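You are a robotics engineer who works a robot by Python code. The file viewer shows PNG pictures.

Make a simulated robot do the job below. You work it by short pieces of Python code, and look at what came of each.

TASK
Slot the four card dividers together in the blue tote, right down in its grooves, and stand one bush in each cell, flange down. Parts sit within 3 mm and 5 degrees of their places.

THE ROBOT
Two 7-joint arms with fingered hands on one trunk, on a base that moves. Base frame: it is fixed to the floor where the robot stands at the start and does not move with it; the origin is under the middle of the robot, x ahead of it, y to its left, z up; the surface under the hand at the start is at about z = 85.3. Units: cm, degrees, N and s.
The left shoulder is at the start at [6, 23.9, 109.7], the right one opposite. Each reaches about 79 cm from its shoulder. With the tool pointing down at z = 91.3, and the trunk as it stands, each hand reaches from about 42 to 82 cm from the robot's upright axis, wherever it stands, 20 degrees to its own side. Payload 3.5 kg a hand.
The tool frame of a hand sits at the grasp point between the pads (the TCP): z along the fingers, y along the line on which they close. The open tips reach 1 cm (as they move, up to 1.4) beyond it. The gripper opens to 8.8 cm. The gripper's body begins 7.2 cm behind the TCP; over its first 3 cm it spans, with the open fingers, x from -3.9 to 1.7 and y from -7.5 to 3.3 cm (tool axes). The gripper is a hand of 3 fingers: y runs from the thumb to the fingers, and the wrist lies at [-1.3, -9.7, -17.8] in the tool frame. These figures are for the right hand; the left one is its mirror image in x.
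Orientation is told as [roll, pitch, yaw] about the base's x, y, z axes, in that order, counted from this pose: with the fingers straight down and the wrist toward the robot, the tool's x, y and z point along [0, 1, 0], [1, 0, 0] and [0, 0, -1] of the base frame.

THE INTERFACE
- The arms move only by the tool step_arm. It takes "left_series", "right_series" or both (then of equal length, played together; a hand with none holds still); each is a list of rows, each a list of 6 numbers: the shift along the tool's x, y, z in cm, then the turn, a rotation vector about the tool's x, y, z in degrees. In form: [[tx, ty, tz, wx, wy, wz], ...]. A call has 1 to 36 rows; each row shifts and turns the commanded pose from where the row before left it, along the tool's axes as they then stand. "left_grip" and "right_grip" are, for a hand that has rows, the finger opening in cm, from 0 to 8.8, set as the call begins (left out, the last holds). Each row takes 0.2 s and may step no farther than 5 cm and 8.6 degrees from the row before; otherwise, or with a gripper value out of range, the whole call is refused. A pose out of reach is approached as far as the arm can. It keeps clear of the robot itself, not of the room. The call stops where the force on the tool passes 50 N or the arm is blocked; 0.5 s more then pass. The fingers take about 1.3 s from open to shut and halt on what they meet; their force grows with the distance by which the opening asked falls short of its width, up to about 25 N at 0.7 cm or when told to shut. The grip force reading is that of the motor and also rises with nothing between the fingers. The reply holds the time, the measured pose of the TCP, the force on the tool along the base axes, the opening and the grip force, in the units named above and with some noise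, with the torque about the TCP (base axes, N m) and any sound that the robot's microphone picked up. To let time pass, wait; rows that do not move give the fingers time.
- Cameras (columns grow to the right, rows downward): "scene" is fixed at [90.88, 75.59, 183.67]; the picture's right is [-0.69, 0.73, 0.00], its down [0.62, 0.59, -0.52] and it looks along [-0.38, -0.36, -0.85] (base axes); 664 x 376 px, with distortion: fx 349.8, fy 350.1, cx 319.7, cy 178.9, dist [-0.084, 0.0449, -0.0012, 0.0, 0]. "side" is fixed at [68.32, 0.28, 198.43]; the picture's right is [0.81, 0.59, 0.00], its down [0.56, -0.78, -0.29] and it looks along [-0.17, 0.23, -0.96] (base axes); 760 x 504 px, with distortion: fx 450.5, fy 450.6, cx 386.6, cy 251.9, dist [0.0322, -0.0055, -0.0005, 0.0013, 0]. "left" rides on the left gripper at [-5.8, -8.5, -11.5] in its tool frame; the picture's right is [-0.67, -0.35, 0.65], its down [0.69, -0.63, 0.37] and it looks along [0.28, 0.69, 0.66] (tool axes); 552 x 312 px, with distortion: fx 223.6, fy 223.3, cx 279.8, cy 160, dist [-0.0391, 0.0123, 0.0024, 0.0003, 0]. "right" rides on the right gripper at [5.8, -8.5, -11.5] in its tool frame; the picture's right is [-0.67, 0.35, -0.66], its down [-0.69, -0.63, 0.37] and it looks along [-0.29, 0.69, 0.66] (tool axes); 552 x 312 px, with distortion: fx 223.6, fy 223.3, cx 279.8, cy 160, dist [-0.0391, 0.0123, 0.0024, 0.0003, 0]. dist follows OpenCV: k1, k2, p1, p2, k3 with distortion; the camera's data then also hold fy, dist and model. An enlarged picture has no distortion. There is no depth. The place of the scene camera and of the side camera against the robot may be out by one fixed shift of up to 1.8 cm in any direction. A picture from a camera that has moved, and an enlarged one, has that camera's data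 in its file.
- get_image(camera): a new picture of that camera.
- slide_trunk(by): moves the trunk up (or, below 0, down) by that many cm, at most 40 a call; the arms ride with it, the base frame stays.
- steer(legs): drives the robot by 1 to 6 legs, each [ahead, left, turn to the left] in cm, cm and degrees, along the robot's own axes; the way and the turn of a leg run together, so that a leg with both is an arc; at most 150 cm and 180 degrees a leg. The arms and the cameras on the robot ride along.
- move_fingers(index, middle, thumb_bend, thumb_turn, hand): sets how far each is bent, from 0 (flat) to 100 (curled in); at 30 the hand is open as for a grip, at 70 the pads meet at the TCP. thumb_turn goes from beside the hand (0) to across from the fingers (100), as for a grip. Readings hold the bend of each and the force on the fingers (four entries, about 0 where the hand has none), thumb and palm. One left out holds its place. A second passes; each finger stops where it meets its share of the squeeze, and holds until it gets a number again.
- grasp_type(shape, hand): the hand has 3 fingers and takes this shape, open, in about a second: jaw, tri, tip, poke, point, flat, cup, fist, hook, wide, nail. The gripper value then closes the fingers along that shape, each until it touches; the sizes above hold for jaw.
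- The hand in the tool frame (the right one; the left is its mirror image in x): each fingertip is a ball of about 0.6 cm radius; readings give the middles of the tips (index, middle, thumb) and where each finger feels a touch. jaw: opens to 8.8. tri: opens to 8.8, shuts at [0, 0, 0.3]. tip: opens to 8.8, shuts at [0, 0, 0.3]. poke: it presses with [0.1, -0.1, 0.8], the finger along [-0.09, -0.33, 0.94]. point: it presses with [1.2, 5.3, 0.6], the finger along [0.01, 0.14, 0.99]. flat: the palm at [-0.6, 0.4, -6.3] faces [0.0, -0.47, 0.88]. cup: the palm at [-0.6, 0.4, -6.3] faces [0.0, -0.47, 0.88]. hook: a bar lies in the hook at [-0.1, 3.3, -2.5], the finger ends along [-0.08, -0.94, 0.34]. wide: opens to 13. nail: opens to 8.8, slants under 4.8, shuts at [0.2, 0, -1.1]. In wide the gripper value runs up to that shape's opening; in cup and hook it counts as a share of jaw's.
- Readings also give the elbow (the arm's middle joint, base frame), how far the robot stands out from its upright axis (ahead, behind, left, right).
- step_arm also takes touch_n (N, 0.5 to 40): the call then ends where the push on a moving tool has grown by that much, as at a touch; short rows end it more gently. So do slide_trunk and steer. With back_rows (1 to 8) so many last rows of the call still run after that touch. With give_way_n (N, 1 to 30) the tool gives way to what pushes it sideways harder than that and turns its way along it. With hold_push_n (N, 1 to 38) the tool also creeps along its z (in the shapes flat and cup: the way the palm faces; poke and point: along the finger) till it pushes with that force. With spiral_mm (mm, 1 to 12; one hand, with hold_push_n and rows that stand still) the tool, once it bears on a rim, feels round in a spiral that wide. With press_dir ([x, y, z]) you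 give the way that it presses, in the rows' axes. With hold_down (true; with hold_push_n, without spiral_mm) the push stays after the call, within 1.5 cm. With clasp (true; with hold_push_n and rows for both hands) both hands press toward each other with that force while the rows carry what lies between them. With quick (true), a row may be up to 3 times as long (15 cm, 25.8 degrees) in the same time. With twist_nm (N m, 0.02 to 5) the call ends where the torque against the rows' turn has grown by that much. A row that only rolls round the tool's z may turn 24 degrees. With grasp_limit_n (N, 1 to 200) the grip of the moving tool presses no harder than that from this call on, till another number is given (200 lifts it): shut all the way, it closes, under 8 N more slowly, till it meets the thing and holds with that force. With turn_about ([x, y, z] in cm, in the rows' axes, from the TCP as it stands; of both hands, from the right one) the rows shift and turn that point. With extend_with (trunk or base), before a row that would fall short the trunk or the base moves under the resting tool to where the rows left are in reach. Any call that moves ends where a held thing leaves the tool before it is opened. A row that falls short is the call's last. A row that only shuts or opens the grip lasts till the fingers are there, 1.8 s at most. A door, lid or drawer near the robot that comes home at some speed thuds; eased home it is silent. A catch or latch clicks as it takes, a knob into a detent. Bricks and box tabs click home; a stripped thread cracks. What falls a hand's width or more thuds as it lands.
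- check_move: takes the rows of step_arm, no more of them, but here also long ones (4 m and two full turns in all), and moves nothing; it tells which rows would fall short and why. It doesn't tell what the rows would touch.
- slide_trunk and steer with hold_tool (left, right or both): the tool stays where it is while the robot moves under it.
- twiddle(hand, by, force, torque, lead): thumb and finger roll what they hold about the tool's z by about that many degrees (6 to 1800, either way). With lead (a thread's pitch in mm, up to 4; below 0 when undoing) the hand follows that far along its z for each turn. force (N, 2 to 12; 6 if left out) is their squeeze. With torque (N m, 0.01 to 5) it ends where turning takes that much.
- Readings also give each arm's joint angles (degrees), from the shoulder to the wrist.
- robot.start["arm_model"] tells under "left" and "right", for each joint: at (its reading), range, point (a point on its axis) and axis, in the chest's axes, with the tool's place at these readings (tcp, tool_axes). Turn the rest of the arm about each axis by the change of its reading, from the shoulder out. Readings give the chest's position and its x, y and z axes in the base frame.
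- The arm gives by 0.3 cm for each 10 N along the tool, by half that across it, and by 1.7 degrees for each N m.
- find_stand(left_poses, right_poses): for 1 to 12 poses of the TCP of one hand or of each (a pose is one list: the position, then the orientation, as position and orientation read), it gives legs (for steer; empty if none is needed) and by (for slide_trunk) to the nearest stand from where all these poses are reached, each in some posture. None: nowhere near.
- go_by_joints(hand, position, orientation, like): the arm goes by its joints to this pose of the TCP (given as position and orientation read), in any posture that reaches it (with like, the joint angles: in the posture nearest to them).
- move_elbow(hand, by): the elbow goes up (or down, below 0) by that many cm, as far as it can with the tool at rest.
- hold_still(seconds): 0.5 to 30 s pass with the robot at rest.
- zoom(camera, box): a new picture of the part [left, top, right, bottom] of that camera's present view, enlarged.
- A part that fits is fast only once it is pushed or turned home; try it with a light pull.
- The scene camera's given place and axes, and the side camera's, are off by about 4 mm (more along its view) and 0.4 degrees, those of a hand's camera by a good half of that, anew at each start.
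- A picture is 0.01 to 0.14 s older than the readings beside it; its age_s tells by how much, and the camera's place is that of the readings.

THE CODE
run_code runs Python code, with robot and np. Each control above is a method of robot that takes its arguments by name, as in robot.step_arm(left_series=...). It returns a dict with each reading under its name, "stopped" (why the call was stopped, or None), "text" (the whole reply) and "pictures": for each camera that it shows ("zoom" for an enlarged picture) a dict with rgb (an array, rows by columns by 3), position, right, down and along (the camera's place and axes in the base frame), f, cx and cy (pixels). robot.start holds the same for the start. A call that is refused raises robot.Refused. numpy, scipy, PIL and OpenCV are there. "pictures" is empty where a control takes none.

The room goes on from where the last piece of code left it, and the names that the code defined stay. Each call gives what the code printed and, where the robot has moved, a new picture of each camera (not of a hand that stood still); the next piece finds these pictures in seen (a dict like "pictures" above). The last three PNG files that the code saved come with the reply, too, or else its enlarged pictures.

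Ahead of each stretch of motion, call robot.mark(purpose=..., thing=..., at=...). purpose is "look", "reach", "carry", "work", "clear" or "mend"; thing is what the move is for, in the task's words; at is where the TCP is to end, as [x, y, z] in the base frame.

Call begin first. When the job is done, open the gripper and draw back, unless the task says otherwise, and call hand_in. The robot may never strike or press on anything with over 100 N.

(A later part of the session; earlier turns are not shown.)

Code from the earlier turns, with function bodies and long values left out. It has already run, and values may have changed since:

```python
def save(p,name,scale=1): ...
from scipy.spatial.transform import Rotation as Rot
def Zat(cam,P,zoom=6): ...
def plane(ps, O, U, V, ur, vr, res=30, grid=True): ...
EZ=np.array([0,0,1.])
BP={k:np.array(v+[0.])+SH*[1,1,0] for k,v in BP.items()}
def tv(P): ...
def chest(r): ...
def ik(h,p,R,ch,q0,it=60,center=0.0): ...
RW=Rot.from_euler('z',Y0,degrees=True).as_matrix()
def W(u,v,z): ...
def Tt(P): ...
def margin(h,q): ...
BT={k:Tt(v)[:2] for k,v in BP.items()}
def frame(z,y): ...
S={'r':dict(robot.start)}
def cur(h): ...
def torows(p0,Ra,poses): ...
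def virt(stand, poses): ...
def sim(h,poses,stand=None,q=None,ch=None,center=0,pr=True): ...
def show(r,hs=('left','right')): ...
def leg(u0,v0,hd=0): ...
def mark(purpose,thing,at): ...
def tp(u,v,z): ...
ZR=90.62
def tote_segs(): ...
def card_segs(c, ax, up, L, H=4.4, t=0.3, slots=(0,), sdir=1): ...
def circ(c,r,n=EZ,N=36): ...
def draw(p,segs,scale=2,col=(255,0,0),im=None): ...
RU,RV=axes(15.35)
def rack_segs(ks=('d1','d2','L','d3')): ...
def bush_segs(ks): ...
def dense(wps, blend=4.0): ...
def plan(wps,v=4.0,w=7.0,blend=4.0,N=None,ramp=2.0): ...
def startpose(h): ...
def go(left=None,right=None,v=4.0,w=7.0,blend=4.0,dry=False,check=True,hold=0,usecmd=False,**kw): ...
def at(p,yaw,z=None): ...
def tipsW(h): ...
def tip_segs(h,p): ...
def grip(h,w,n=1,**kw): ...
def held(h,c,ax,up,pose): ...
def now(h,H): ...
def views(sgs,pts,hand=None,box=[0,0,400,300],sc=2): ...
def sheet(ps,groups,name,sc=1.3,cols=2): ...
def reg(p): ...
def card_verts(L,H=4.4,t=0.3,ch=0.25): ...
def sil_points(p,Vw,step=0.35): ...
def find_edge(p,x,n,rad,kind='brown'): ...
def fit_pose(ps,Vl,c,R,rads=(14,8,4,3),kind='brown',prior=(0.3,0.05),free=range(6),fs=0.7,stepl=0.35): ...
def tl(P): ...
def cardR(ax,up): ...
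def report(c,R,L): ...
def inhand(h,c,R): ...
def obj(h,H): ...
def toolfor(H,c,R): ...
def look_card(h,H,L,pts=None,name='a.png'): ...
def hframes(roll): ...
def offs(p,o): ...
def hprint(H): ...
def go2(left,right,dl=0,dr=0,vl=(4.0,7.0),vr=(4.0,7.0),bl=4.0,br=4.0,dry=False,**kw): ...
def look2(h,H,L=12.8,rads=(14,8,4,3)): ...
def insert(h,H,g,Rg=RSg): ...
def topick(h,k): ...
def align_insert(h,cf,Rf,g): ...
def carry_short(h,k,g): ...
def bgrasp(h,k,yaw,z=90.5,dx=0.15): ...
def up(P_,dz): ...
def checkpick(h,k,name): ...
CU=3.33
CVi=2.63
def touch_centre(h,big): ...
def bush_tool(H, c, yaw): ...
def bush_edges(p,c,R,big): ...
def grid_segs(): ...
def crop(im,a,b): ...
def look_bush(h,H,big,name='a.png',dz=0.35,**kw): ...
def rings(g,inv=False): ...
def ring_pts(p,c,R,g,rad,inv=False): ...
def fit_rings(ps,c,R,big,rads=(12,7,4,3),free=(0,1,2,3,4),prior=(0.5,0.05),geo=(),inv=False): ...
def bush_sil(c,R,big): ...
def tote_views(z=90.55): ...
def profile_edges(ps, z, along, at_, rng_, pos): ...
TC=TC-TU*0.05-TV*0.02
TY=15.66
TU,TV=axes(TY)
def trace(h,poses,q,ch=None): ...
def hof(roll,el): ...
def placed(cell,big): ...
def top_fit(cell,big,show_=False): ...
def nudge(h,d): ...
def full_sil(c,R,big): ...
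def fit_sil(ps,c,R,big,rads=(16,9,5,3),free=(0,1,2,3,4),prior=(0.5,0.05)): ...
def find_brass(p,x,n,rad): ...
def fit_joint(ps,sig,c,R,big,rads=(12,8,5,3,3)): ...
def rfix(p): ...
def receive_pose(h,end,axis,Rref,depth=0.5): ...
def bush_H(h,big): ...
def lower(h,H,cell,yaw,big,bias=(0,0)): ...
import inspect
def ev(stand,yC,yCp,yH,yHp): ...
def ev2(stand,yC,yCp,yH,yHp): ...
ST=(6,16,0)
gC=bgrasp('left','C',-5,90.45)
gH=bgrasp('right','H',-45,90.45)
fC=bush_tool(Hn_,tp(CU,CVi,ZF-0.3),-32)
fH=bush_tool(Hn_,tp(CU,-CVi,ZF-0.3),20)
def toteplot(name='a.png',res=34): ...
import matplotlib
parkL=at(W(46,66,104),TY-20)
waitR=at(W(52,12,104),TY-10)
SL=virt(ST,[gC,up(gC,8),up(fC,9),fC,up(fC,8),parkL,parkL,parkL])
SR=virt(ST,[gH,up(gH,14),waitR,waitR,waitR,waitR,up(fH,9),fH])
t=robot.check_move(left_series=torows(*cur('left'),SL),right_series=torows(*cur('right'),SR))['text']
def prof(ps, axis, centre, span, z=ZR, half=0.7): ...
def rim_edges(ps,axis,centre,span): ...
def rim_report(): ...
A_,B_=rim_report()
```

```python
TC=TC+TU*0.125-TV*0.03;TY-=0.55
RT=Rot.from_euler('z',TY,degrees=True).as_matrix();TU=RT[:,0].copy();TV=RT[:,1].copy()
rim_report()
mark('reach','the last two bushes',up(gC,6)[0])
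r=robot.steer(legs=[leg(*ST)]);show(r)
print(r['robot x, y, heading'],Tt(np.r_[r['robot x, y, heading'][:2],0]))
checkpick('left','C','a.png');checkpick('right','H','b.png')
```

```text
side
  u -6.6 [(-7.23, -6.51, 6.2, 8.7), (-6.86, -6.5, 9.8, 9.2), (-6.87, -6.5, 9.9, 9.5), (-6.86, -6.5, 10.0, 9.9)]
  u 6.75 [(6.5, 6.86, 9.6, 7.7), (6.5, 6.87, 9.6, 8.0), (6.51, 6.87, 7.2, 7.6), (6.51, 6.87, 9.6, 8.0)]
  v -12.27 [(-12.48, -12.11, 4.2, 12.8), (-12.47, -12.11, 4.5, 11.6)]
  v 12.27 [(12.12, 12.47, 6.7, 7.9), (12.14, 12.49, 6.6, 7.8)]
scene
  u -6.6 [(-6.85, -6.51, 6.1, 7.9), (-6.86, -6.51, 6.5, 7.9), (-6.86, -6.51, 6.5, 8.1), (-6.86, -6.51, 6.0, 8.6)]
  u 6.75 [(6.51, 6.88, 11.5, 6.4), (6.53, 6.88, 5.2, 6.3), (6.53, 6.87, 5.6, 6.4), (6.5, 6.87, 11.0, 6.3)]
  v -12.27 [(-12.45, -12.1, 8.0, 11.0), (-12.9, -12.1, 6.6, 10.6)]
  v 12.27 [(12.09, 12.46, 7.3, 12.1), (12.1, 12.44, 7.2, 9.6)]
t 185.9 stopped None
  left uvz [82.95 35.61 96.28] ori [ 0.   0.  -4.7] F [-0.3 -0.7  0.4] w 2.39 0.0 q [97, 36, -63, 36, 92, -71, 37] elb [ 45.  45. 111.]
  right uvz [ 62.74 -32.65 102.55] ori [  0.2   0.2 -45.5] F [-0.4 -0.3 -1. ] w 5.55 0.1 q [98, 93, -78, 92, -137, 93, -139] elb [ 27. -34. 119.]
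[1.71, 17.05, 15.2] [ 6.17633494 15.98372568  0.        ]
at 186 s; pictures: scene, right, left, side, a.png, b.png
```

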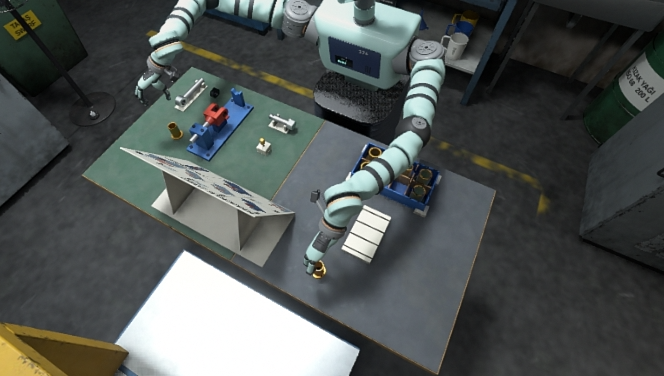

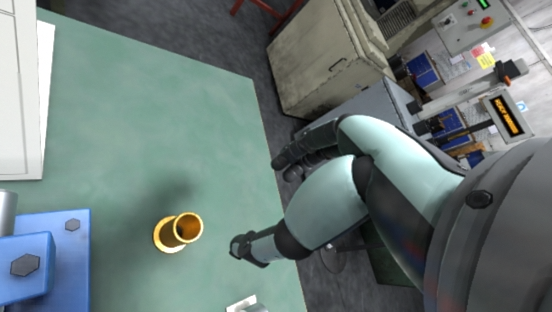

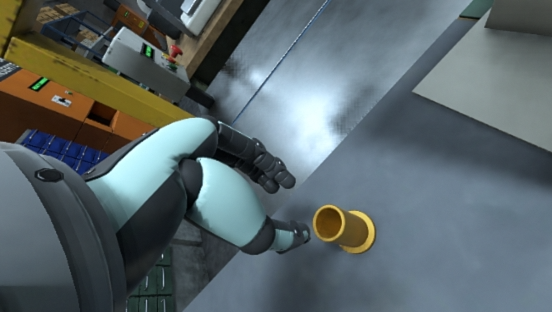

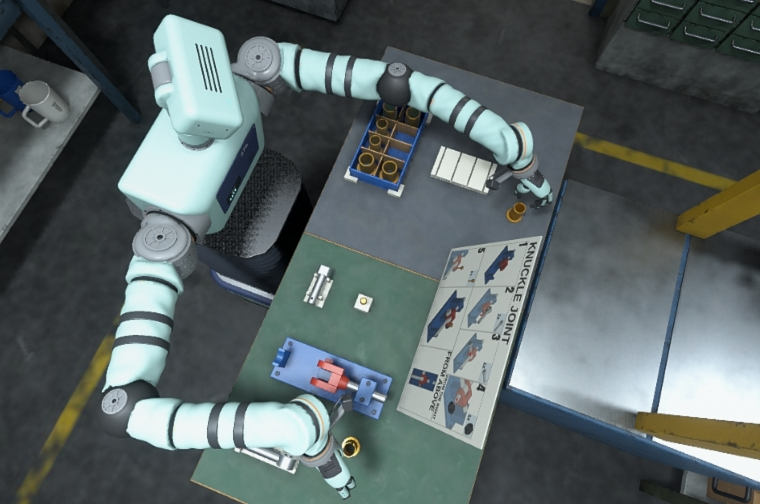

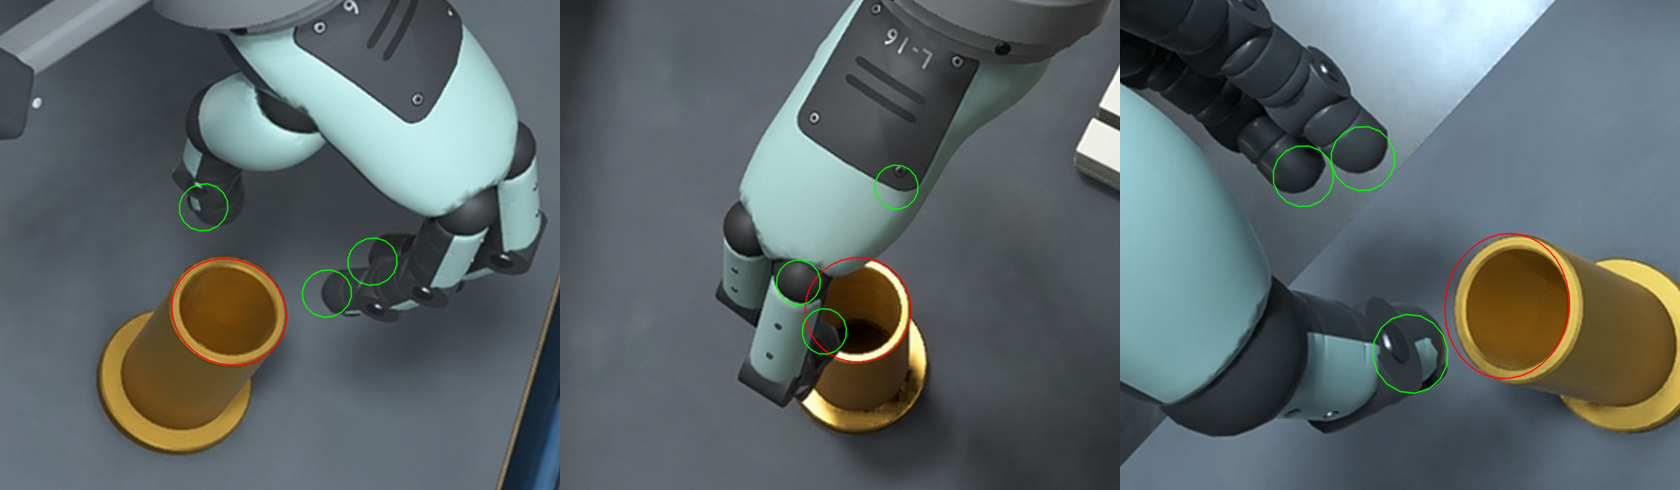

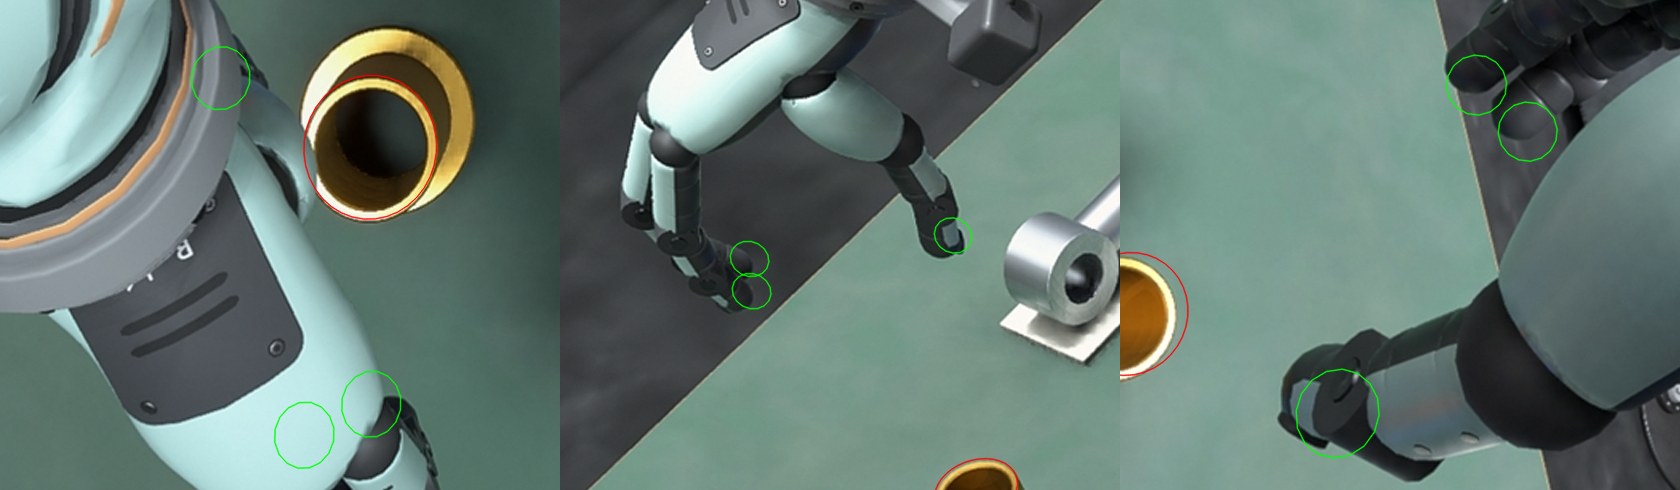

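```python
PP={}
T=[]
for h,k in(('left','C'),('right','H')):
    c0=np.r_[BP[k][:2],85.3];m=c0+EZ*3
    ph=Zat(h,m,2.5);ph=rfix(ph) if h=='right' else ph
    c,R=fit_rings([ph],c0,np.eye(3),False,free=(0,1),rads=(16,9,5,3),prior=(0.1,0.05));print(k,'hand',Tt(c).round(2),'was',BT[k].round(2))
    c2,R2=fit_rings([ph],c,np.eye(3),False,free=(0,1,2),rads=(5,3),prior=(0.1,0.05));print(k,'hand z free',Tt(c2).round(2))
    pf=[Zat('side',m),Zat('scene',m)]
    c3,R3=fit_rings(pf,c0,np.eye(3),False,free=(0,1,2),prior=(0.1,0.05));print(k,'fixed',Tt(c3).round(2))
    PP[k]=c;T.append(crop(draw(ph,bush_sil(c,np.eye(3),False),2.0),300,300))
    print(' planned',Tt(bgrasp(h,k,0,90.45,0)[0]).round(2))
save(np.hstack(T),'a.png')
```

```text
pts [[39, 21, 60, 60]] median px 0.48 
C hand [82.91 36.04 85.3 ] was [83.   36.12]
  pts [[39, 21, 60, 60]] median px 0.42 
C hand z free [82.97 36.07 85.17]
  pts [[41, 21, 60, 60], [27, 14, 31, 32]] median px 0.58 
C fixed [82.96 36.12 85.55]
 planned [82.8  36.12 90.45]
  pts [[38, 21, 60, 60]] median px 0.27 
H hand [ 63.17 -31.78  85.3 ] was [ 63.41 -31.93]
  pts [[38, 21, 60, 60]] median px 0.21 
H hand z free [ 63.19 -31.84  85.12]
  pts [[41, 21, 52, 49], [37, 6, 60, 60]] median px 0.44 
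H fixed [ 63.43 -32.    85.3 ]
 planned [ 63.21 -31.93  90.45]
at 186 s; pictures: a.png
```

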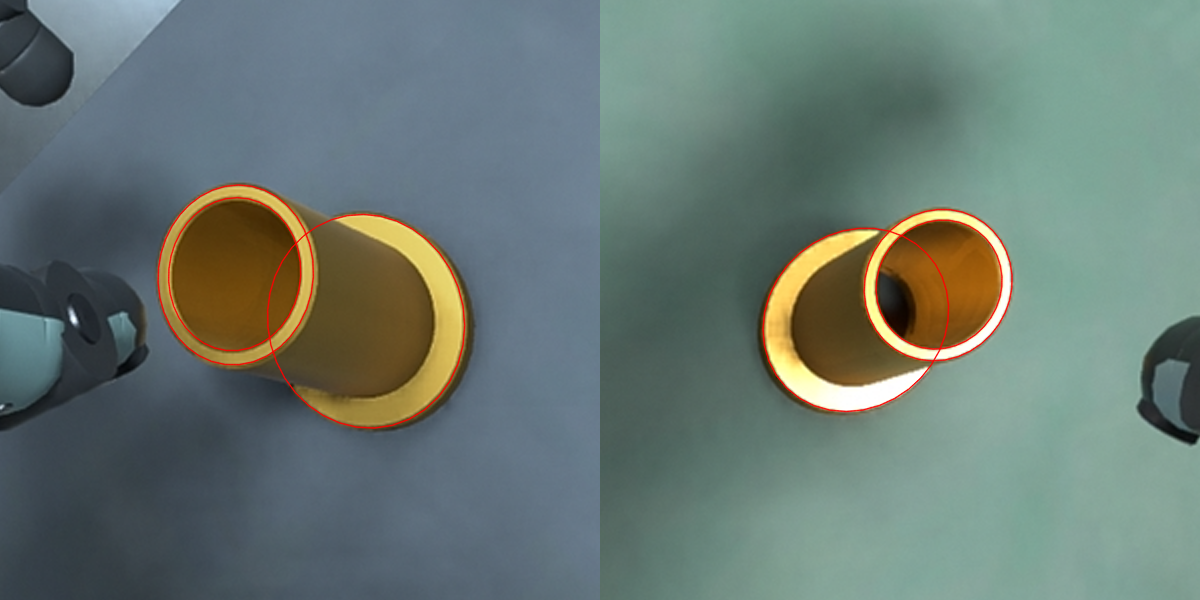

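```python
def gpose(h,uv,yaw,z=90.4,dx=0.1):
    R=at(W(*uv,z),TY+yaw)[1];return W(*uv,z)+R[:,0]*(dx if h=='right' else -dx),R
gC=gpose('left',(82.9,36.06),-5);gH=gpose('right',(63.2,-31.86),-45)
mark('reach','the last two bushes',gC[0])
r=go(left=[up(gC,2.5),gC],right=[up(gH,3.5),gH],v=1.5,w=4,blend=1.0,left_grip=4.7,right_grip=4.7)
T=[]
for h,k in(('left','C'),('right','H')):
    c0=PP[k];m=c0+EZ*4
    ph=Zat(h,m,2.2);ph=rfix(ph) if h=='right' else ph
    c,R=fit_rings([ph],c0,np.eye(3),False,free=(0,1),rads=(12,7,4,3),prior=(0.1,0.05));print(k,'hand',Tt(c).round(2),'in tool',inhand(h,c,R)[0].round(2))
    T.append(crop(draw(ph,bush_sil(c,np.eye(3),False),2.0),300,300))
save(np.hstack(T),'a.png')
```

```text
t 188.6 stopped None
  left uvz [82.95 36.12 90.41] ori [ 0.   0.  -5.2] F [ 0.6 -0.8  0.4] w 4.48 0.1 q [92, 35, -64, 37, 88, -64, 36] elb [ 45.  45. 108.]
  right uvz [ 63.45 -31.46  90.49] ori [  0.2   0.1 -45.5] F [-0.6  0.2  1.2] w 4.6 0.1 q [84, 89, -80, 95, -141, 79, -120] elb [ 29. -34. 115.]
  >> left joints allow a turn about the tool's z of: [10.0, -40.0]
  >> right joints allow a turn about the tool's z of: [100.0, -40.0]
  pts [[31, 22, 48, 48]] median px 0.78 
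C hand [82.84 35.97 85.3 ] in tool [-0.16 -0.09  5.11]
  pts [[30, 21, 35, 35]] median px 0.75 
H hand [ 63.19 -31.66  85.3 ] in tool [-0.35 -0.04  5.19]
at 189 s; pictures: scene, right, left, side, a.png
```

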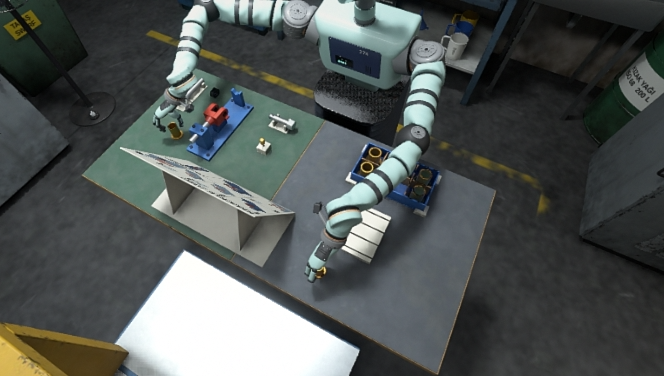

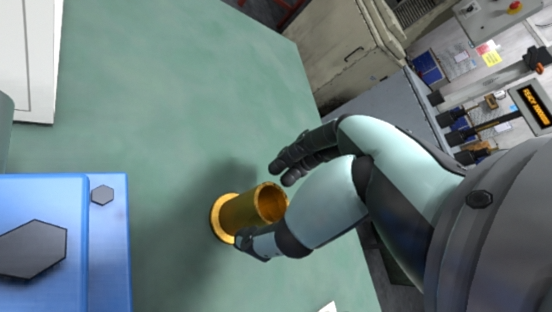

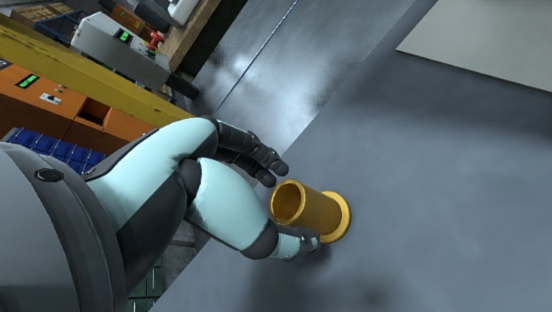

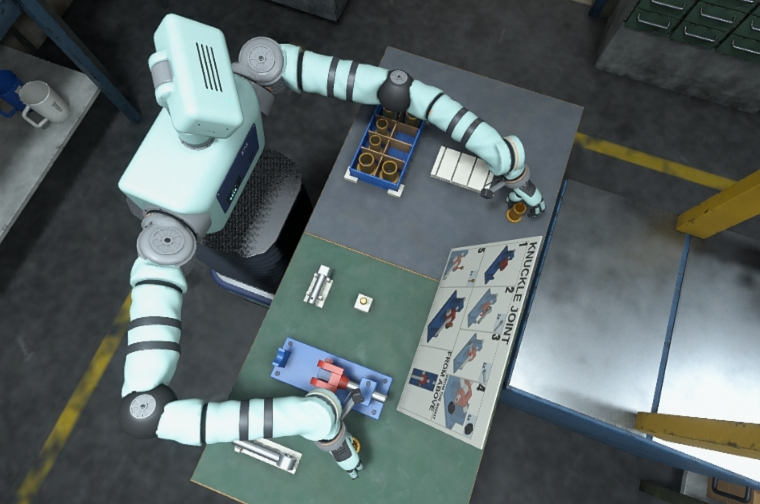

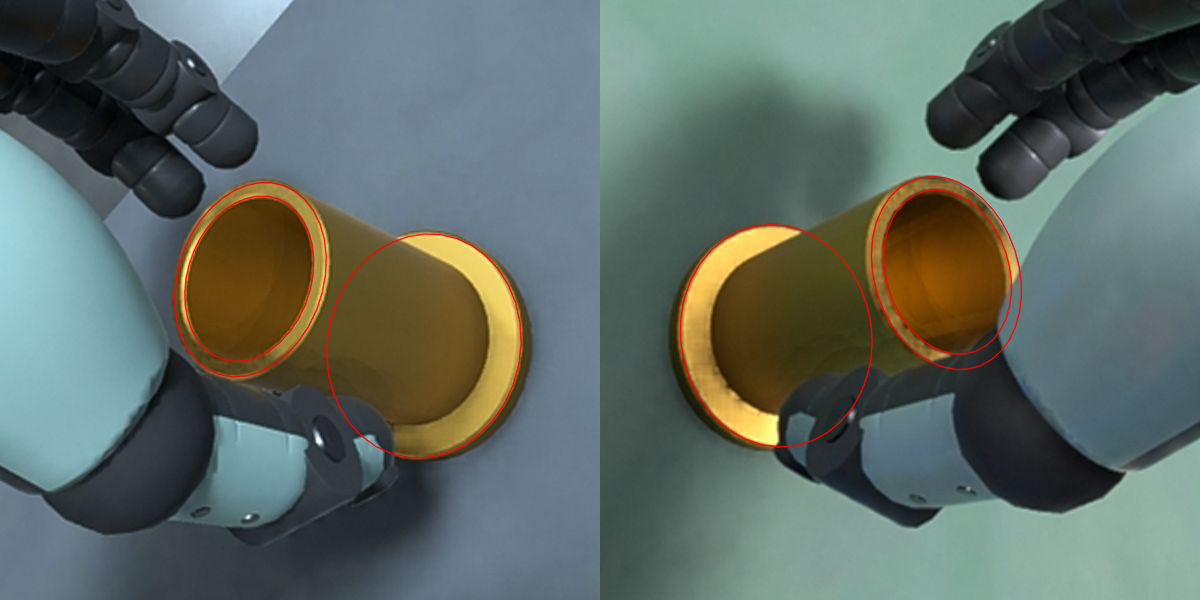

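```python
r=robot.step_arm(left_series=[[0.]*6,[0.]*6],right_series=[[-0.22,0,0.05,0,0,0],[0.]*6],left_grip=0,right_grip=0);show(r)
for h in('left','right'):print(h,r[h+'_fingertips'],r[h+'_finger forces'],r.get(h+'_touch'))
```

```text
t 189.6 stopped None
  left uvz [82.97 36.12 90.44] ori [ 0.   0.  -5.2] F [ 1.9 -0.1  0.9] w 2.36 0.4 q [92, 35, -64, 37, 88, -64, 35] elb [ 45.  46. 108.]
  right uvz [ 63.1  -31.75  90.55] ori [  0.2   0.1 -45.5] F [ 1.4 -1.   0.9] w 2.57 9.2 q [84, 89, -80, 95, -140, 78, -120] elb [ 28. -34. 115.]
  >> left joints allow a turn about the tool's z of: [10.0, -40.0]
  >> right joints allow a turn about the tool's z of: [100.0, -40.0]
left [[-0.58, 1.58, 0.41], [0.81, 1.48, 0.44], [0.05, -2.44, 0.29]] [1.1, 0.6, 0.0, 0.0, 0.7, 0.0] [[-0.45, 1.16, 0.4], [0.66, 1.02, 0.37], [-0.12, -1.84, 0.31]]
right [[0.52, 1.81, 0.4], [-0.89, 1.79, 0.44], [0.0, -2.25, 0.3]] [1.4, 1.0, 0.0, 0.0, 1.3, 0.0] [[0.37, 1.28, 0.35], [-0.68, 1.24, 0.4], [0.04, -1.7, 0.38]]
at 190 s; pictures: scene, right, left, side
```

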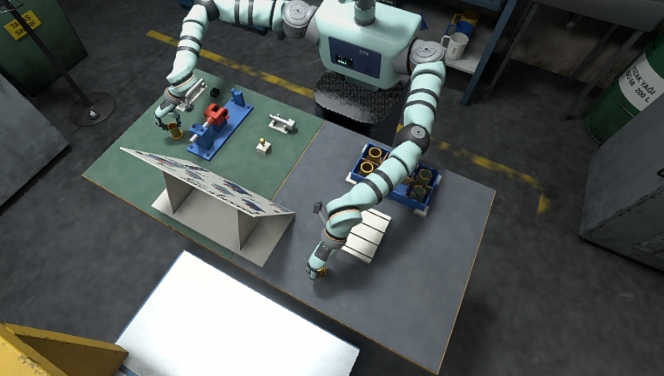

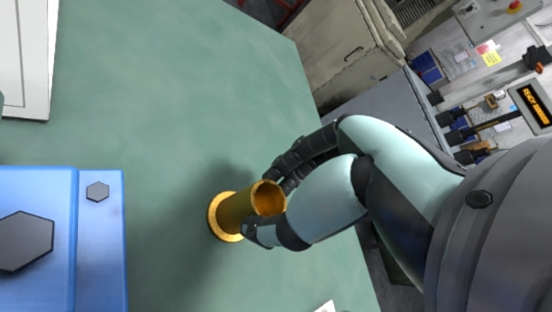

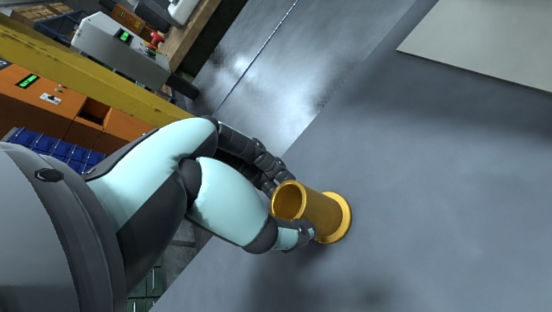

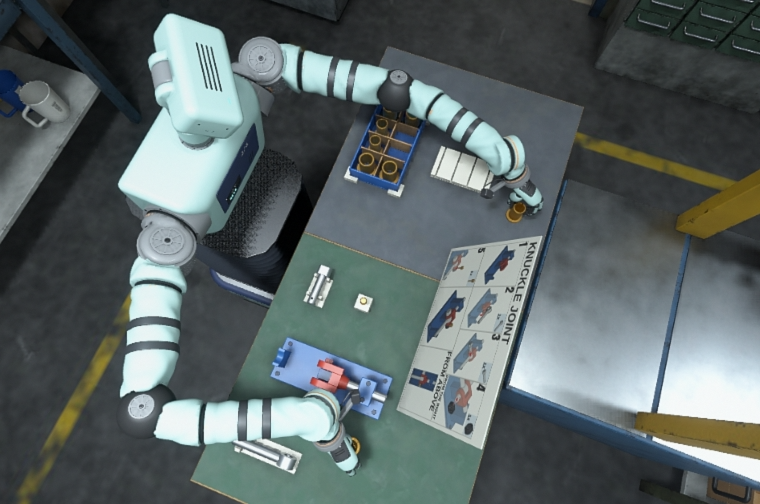

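```python
r=robot.hold_still(seconds=0.5);show(r)
for h in('left','right'):print(h,r[h+'_fingertips'],r[h+'_finger forces'],r.get(h+'_touch'),touch_centre(h,False).round(2))
HC=bush_H('left',False);HH=bush_H('right',False);print(HC[0],HH[0])
cellC=(CU,CVi);cellH=(CU,-CVi);yC=-28;yH=18
hovC=bush_tool(HC,tp(*cellC,ZR+0.9),yC)
waitR=at(W(53,13,101),TY-5)
pl=cur('left');pr=cur('right')
Lw=[up(pl,8),up(hovC,2.5),hovC];Rw=[up(pr,14),(W(58,-8,104),at(waitR[0],TY-25)[1]),waitR]
print(trace('left',Lw+[up(hovC,-6)],r['left_joint angles']));print(trace('right',Rw,r['right_joint angles']))
go2(Lw,Rw,vl=(3,5),vr=(3.5,5),bl=[2.5,1.5],br=[3,6],dry=True)
```

```text
t 190.1 stopped None
  left uvz [82.95 36.13 90.4 ] ori [ 0.   0.  -5.2] F [-1.4  0.7 -0.8] w 2.2 19.5 q [92, 36, -64, 37, 88, -64, 36] elb [ 45.  45. 109.]
  right uvz [ 63.1  -31.72  90.51] ori [  0.2   0.1 -45.5] F [ 0.7  0.3 -0.1] w 2.33 17.7 q [84, 89, -80, 95, -141, 78, -120] elb [ 28. -34. 115.]
left [[-0.53, 1.51, 0.45], [0.88, 1.21, 0.32], [0.07, -2.06, 0.22]] [11.7, 5.1, 0.0, 0.0, 17.2, 0.1] [[-0.48, 1.27, 0.41], [0.87, 1.06, 0.3], [-0.03, -1.73, 0.19]] [-0.01 -0.19]
right [[0.37, 1.72, 0.27], [-0.98, 1.66, 0.35], [0.0, -1.91, 0.21]] [15.0, 7.3, 0.1, 0.0, 20.6, 0.0] [[0.23, 1.36, 0.23], [-0.9, 1.25, 0.3], [-0.05, -1.61, 0.16]] [-0.2 -0.1]
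[ 0.09470199 -0.06402843  4.78      ] [-0.16905756 -0.00878514  4.89      ]
([array([ 98.95285294,  35.88217395, -61.250555  ,  33.08486995,  93.35715803, -73.10363935,  34.31338851]), array([ 67.97982359, 115.38530295, -52.86276208, 133.12449995, 113.06959982, -49.98031226,  28.38940772]), array([ 65.43597957, 114.19965201, -55.19848664, 134.08898439, 106.33492489, -45.88084965,  29.76797625]), array([ 59.24283491, 109.50959933, -60.2958245 , 134.52743732,  87.96226555, -38.47079339,  36.3170996 ])], 111, 0.0, 9, 23)
([array([ 100.0728261 ,   91.54606157,  -77.54327754,   91.08295976, -138.11607307,   97.09048542, -140.50483453]), array([ 107.76065348,   77.82058194,  -75.45271849,  118.63300682, -142.66640212,  110.45898402, -126.42273553]), array([ 112.71103602,   46.58763654,  -75.7290872 ,  118.2852714 , -146.88617029,  113.72070922, -116.38923162])], 116, 0.0, 17, 6)
CHECK 19 rows: every row is in reach
at 190 s; pictures: scene, side
```

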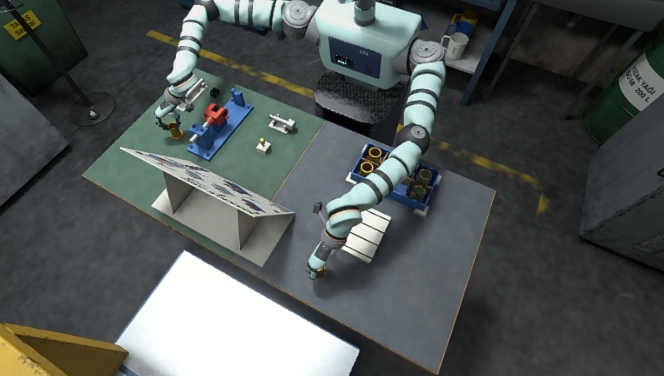

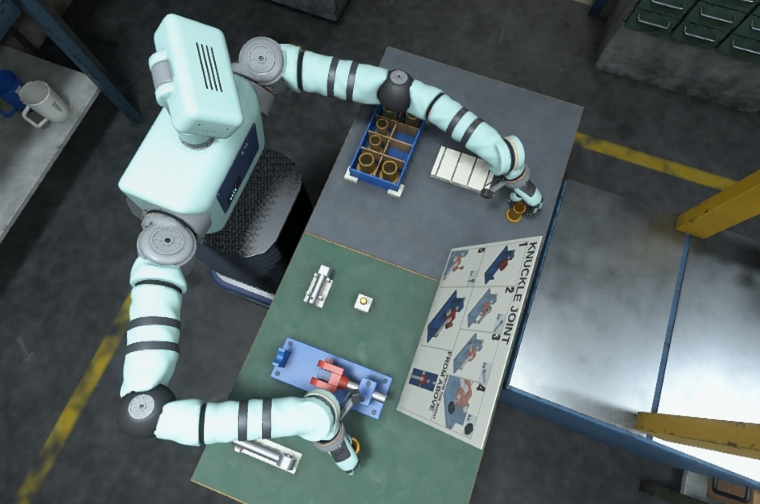

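```python
mark('carry','bush',hovC[0])
r=go2(Lw,Rw,vl=(3,5),vr=(3.5,5),bl=[2.5,1.5],br=[3,6])
for h in('left','right'):print(h,r[h+'_finger forces'],r.get(h+'_touch'),touch_centre(h,False).round(2))
HC2=look_bush('left',HC,False,dz=0)
```

```text
t 192.2 stopped stopped in row 9 (left hand): the held thing left the tool; the commanded pose is now the measured one
  left uvz [74.05 38.49 98.58] ori [  0.5  -0.3 -10.9] F [ 0.  -0.6 -0.1] w 0.0 0.0 q [90, 61, -62, 79, 95, -77, 52] elb [ 40.  57. 113.]
  right uvz [ 61.91 -24.93 104.39] ori [ -0.2  -0.1 -39.1] F [-0.4 -1.  -1. ] w 2.07 25.1 q [103, 91, -78, 103, -139, 101, -137] elb [ 28. -33. 120.]
  >> left joints allow a turn about the tool's z of: [70.0, -100.0]
  >> right joints allow a turn about the tool's z of: [120.0, -30.0]
left [0.0, 0.1, 0.0, 0.0, 0.0, 0.0] None [-0.01 -0.19]
right [14.8, 8.9, 0.0, 0.0, 22.0, 0.0] [[0.39, 1.28, 0.24], [-0.83, 1.28, 0.29], [0.0, -1.59, 0.2]] [-0.23 -0.1 ]
  pts [] median px 0.0 
  foot [29.15 -4.88 93.8 ] top [29.12 -4.92 99.28] tilt 0.6
in hand [ 0.09 -0.06  4.78] [0. 0. 0.]
at 194 s; pictures: scene, right, left, side, a.png
```

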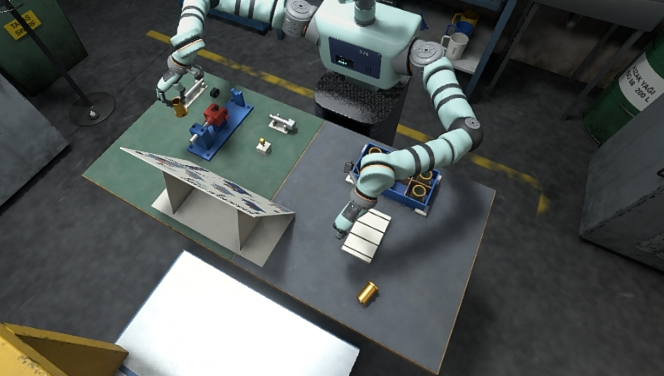

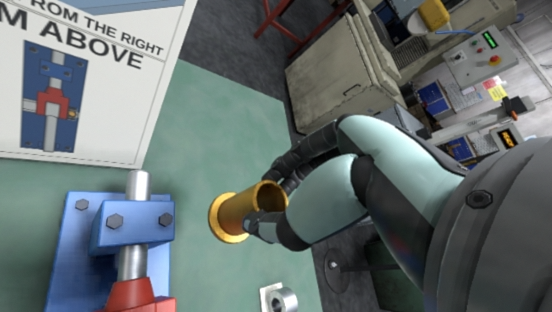

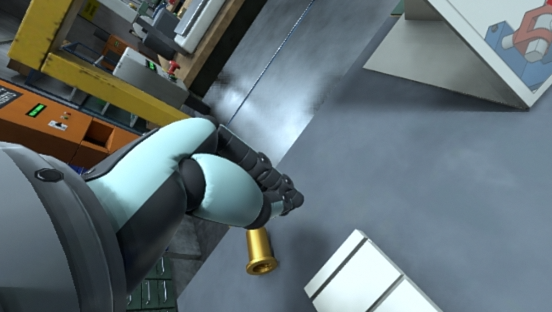

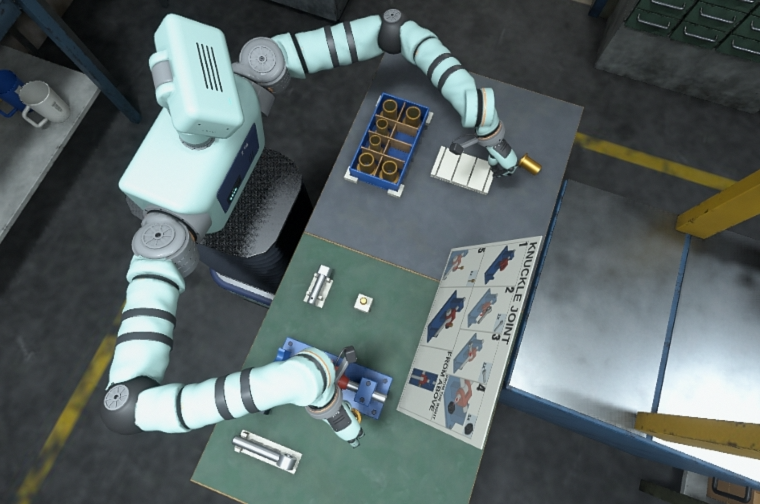

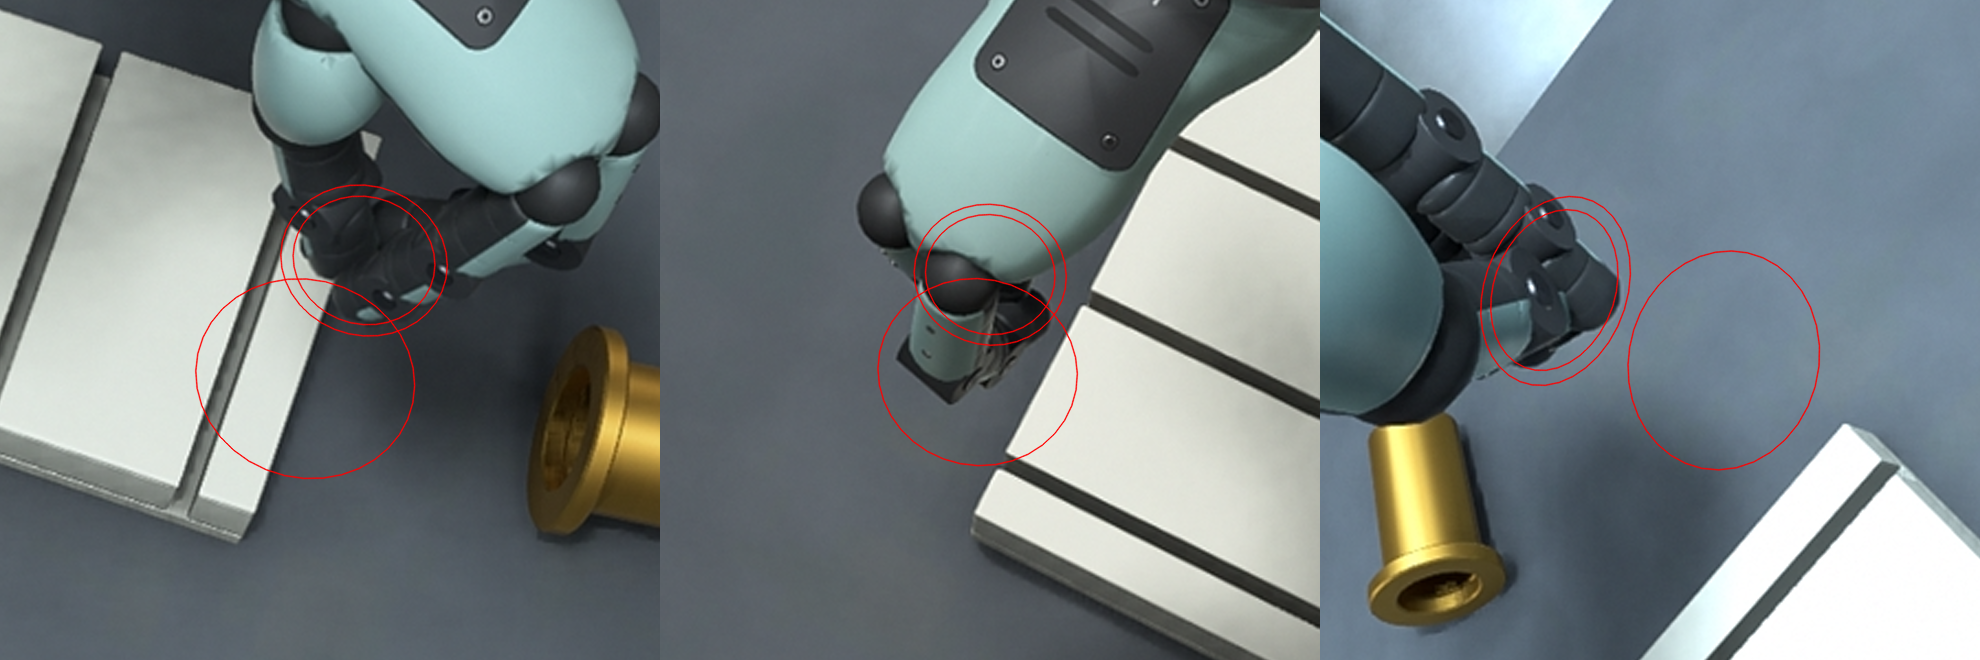

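```python
print(r['text'])
p1=Zat('side',W(82,50,87));p2=Zat('scene',W(82,50,87));p3=Zat('left',W(82,50,87),2.0)
save(np.hstack([plane(p_,W(0,0,87.0),-RV,RU,(-60,-40),(72,92),res=30) for p_ in(p1,p2,p3)]),'a.png')
```

```text
time: 192.2
left_position: [61.17, 56.77, 98.58]
left_orientation: [0.5, -0.3, 4.5]
left_contact_force: [0.2, -0.6, -0.1]
left_wrist_torque: [0.04, -0.03, 0.01]
left_grip_width: 0.0
left_gripper_force: 0.0
left_shape: jaw
left_bend: [70.0, 71.0, 69.0, 100.0]
left_finger forces: [0.0, 0.1, 0.0, 0.0, 0.0, 0.0]
left_fingertips: [[-0.5, 0.49, 0.36], [1.03, 0.35, 0.38], [0.05, -0.77, 0.22]]
left_joint angles: [90.3, 60.9, -61.6, 79.3, 94.9, -77.1, 52.0]
left_elbow: [23.44, 65.61, 112.62]
right_position: [66.31, -7.59, 104.39]
right_orientation: [-0.2, -0.1, -23.7]
right_contact_force: [-0.1, -1.1, -1.0]
right_wrist_torque: [0.02, -0.01, 0.01]
right_grip_width: 2.07
right_gripper_force: 25.1
right_shape: jaw
right_bend: [61.0, 61.0, 57.0, 100.0]
right_finger forces: [14.8, 8.9, 0.0, 0.0, 22.0, 0.0]
right_fingertips: [[0.47, 1.56, 0.29], [-0.86, 1.58, 0.36], [0.08, -1.89, 0.21]]
right_touch: [[0.39, 1.28, 0.24], [-0.83, 1.28, 0.29], [0.0, -1.59, 0.2]]
right_joint angles: [103.0, 91.1, -77.7, 102.6, -139.3, 100.8, -136.7]
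right_elbow: [35.78, -24.65, 119.7]
left joints allow a turn about the tool's z of: [70.0, -100.0]
right joints allow a turn about the tool's z of: [120.0, -30.0]
trunk travel left (down, up): [-17.4, 28.0]
robot x, y, heading: [1.7, 17.06, 15.2]
stands out: [71.9, 25.0, 47.7, 56.8]
chest position: [5.13, 17.83, 109.57]
chest axes: [[0.9433, 0.2574, -0.2096], [-0.2628, 0.9649, 0.0023], [0.2029, 0.0529, 0.9778]]
stopped in row 9 (left hand): the held thing left the tool; the commanded pose is now the measured one
at 194 s; pictures: a.png
```

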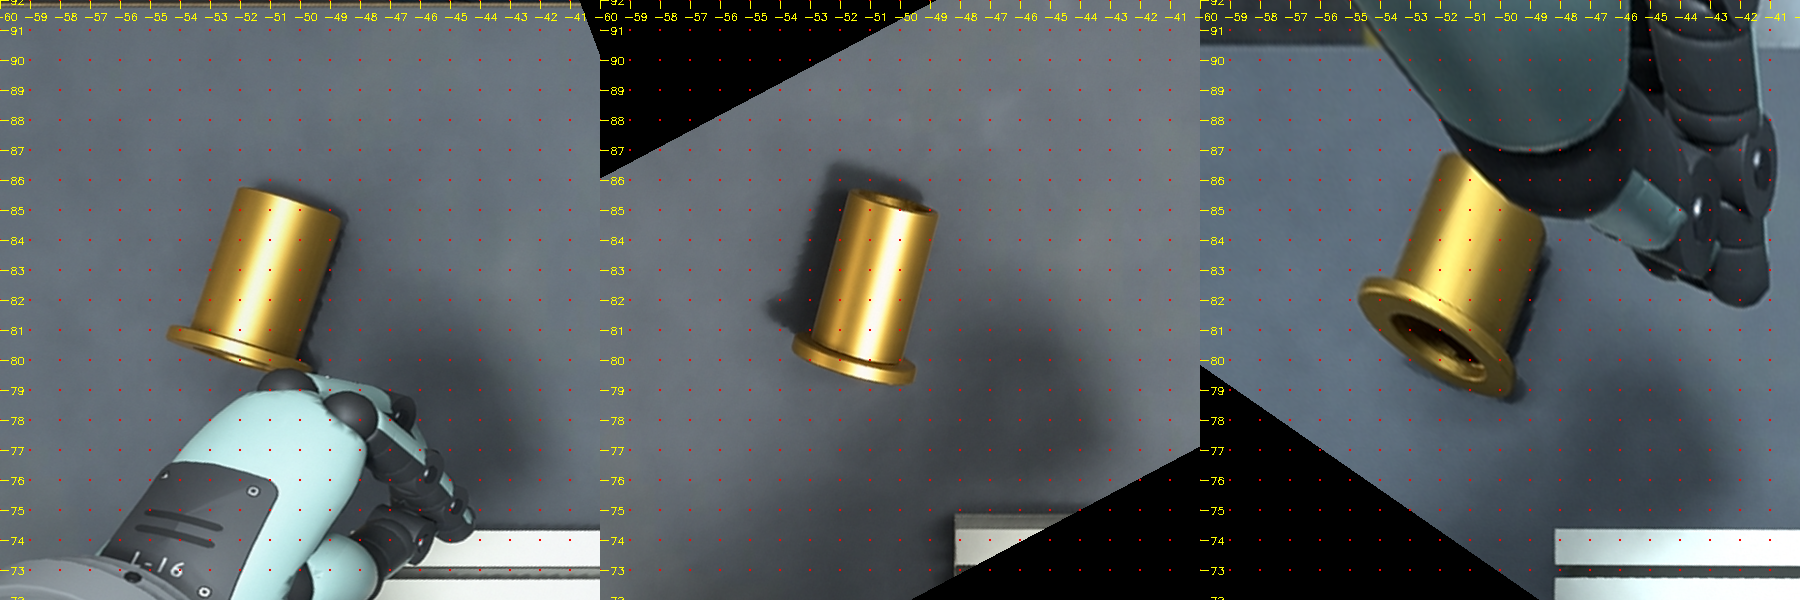

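```python
def lying_fit(c,R,hand=True):
    m=c+R[:,2]*2.7
    ps=[Zat('side',m),Zat('scene',m)]+([Zat('left',m,2.0)] if hand else [])
    c,R,pj=fit_joint(ps,[0.25,0.25,0.05][:len(ps)],c,R,False)
    print(' flange',Tt(c).round(2),'axis',(RW.T@R[:,2]).round(3),'end',Tt(c+R[:,2]*5.46).round(2));return c,R,pj
c0=W(80.0,51.9,87.4);R0_=frame([5.2,-1.5,-0.6],[0,0,1])
cC,RC,pj=lying_fit(c0,R0_)
cC,RC,pj=lying_fit(cC,RC)
save(np.hstack([crop(draw(p_,full_sil(cC,RC,False),2.0),300,300) for p_ in pj]),'a.png')
```

```text
pts [78, 87, 80] median 0.5 offsets [[-0.01, 0.09], [0.01, -0.01], [-0.01, -0.0]]
 flange [80.05 51.53 87.58] axis [ 0.962 -0.25  -0.11 ] end [85.3  50.16 86.98]
  pts [79, 87, 80] median 0.51 offsets [[-0.01, 0.09], [0.02, -0.03], [-0.01, -0.0]]
 flange [80.04 51.52 87.58] axis [ 0.962 -0.252 -0.109] end [85.29 50.15 86.99]
at 194 s; pictures: a.png
```

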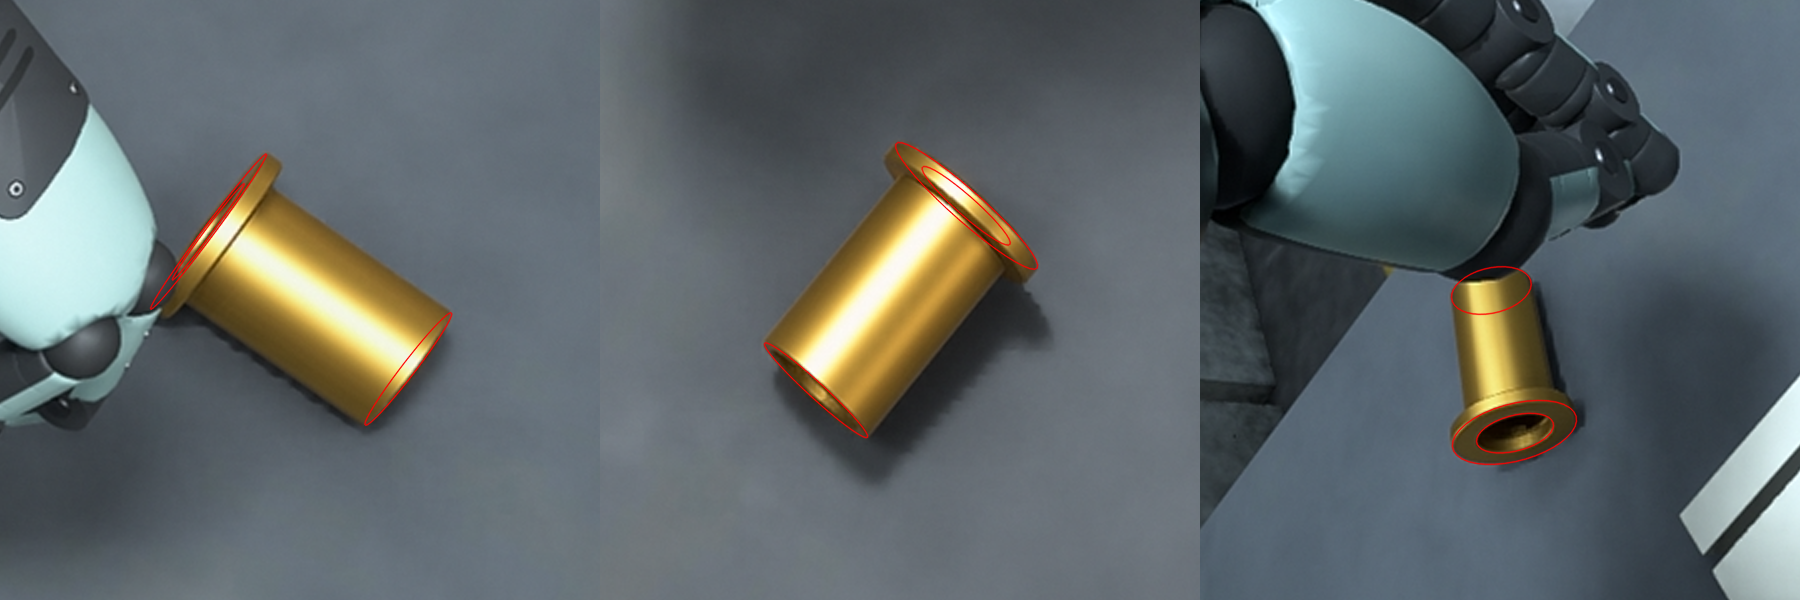

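```python
aC=RC[:,2].copy();ah=np.r_[aC[:2],0];ah/=np.linalg.norm(ah);yv=np.cross(EZ,ah)
def lgrasp(pitch,s=1.9,low=0.2,sgn=1):
    t=np.radians(pitch);z=ah*np.sin(t)-EZ*np.cos(t);y=yv*sgn;x=np.cross(y,z);R=np.stack([x,y,z],1)
    m=cC-EZ*0.1+aC*s-EZ*low           # where the middle of the tips is to be
    return m-R@np.array([0.15,0,0.3]),R
ch=chest(S['r']);qL0=np.array(S['r']['left_joint angles'])
for pitch in(20,30,35,40,45,50,55,60):
    g=lgrasp(pitch);q,e,Ps=ik('left',*g,ch,qL0,it=100,center=4)
    print(pitch,'e%.1f'%e,'m%.0f'%margin('left',q),q.round(0),'elbow',Tt(Ps[3]).round(0),'wrist',Tt(Ps[5]).round(0),Tt(g[0]).round(1))
```

```text
20 e0.0 m37 [ 85.  40. -63.  39.  66. -85. 130.] elbow [ 44.  48. 106.] wrist [ 72.  44. 104.] [81.9 51.  87.4]
30 e0.0 m33 [ 76.  45. -53.  54.  55. -84. 139.] elbow [ 42.  52. 103.] wrist [ 70.  44. 102.] [81.9 51.1 87.4]
35 e0.0 m30 [ 71.  46. -46.  59.  48. -82. 142.] elbow [ 41.  53. 102.] wrist [ 69.  45. 101.] [81.8 51.1 87.4]
40 e0.0 m29 [ 66.  44. -39.  63.  40. -81. 143.] elbow [40. 54. 99.] wrist [ 67.  45. 100.] [81.8 51.1 87.4]
45 e0.0 m30 [ 61.  42. -31.  66.  31. -78. 142.] elbow [39. 54. 97.] wrist [66. 45. 99.] [81.8 51.1 87.4]
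50 e0.0 m31 [ 56.  39. -23.  69.  23. -74. 141.] elbow [38. 53. 95.] wrist [65. 45. 98.] [81.7 51.1 87.4]
55 e0.0 m33 [ 53.  35. -16.  70.  14. -69. 139.] elbow [37. 52. 92.] wrist [64. 46. 97.] [81.7 51.1 87.4]
60 e0.0 m35 [ 49.  30.  -9.  71.   5. -63. 137.] elbow [36. 51. 90.] wrist [64. 46. 95.] [81.7 51.1 87.4]
at 194 s; pictures: none, as the robot has not moved
```

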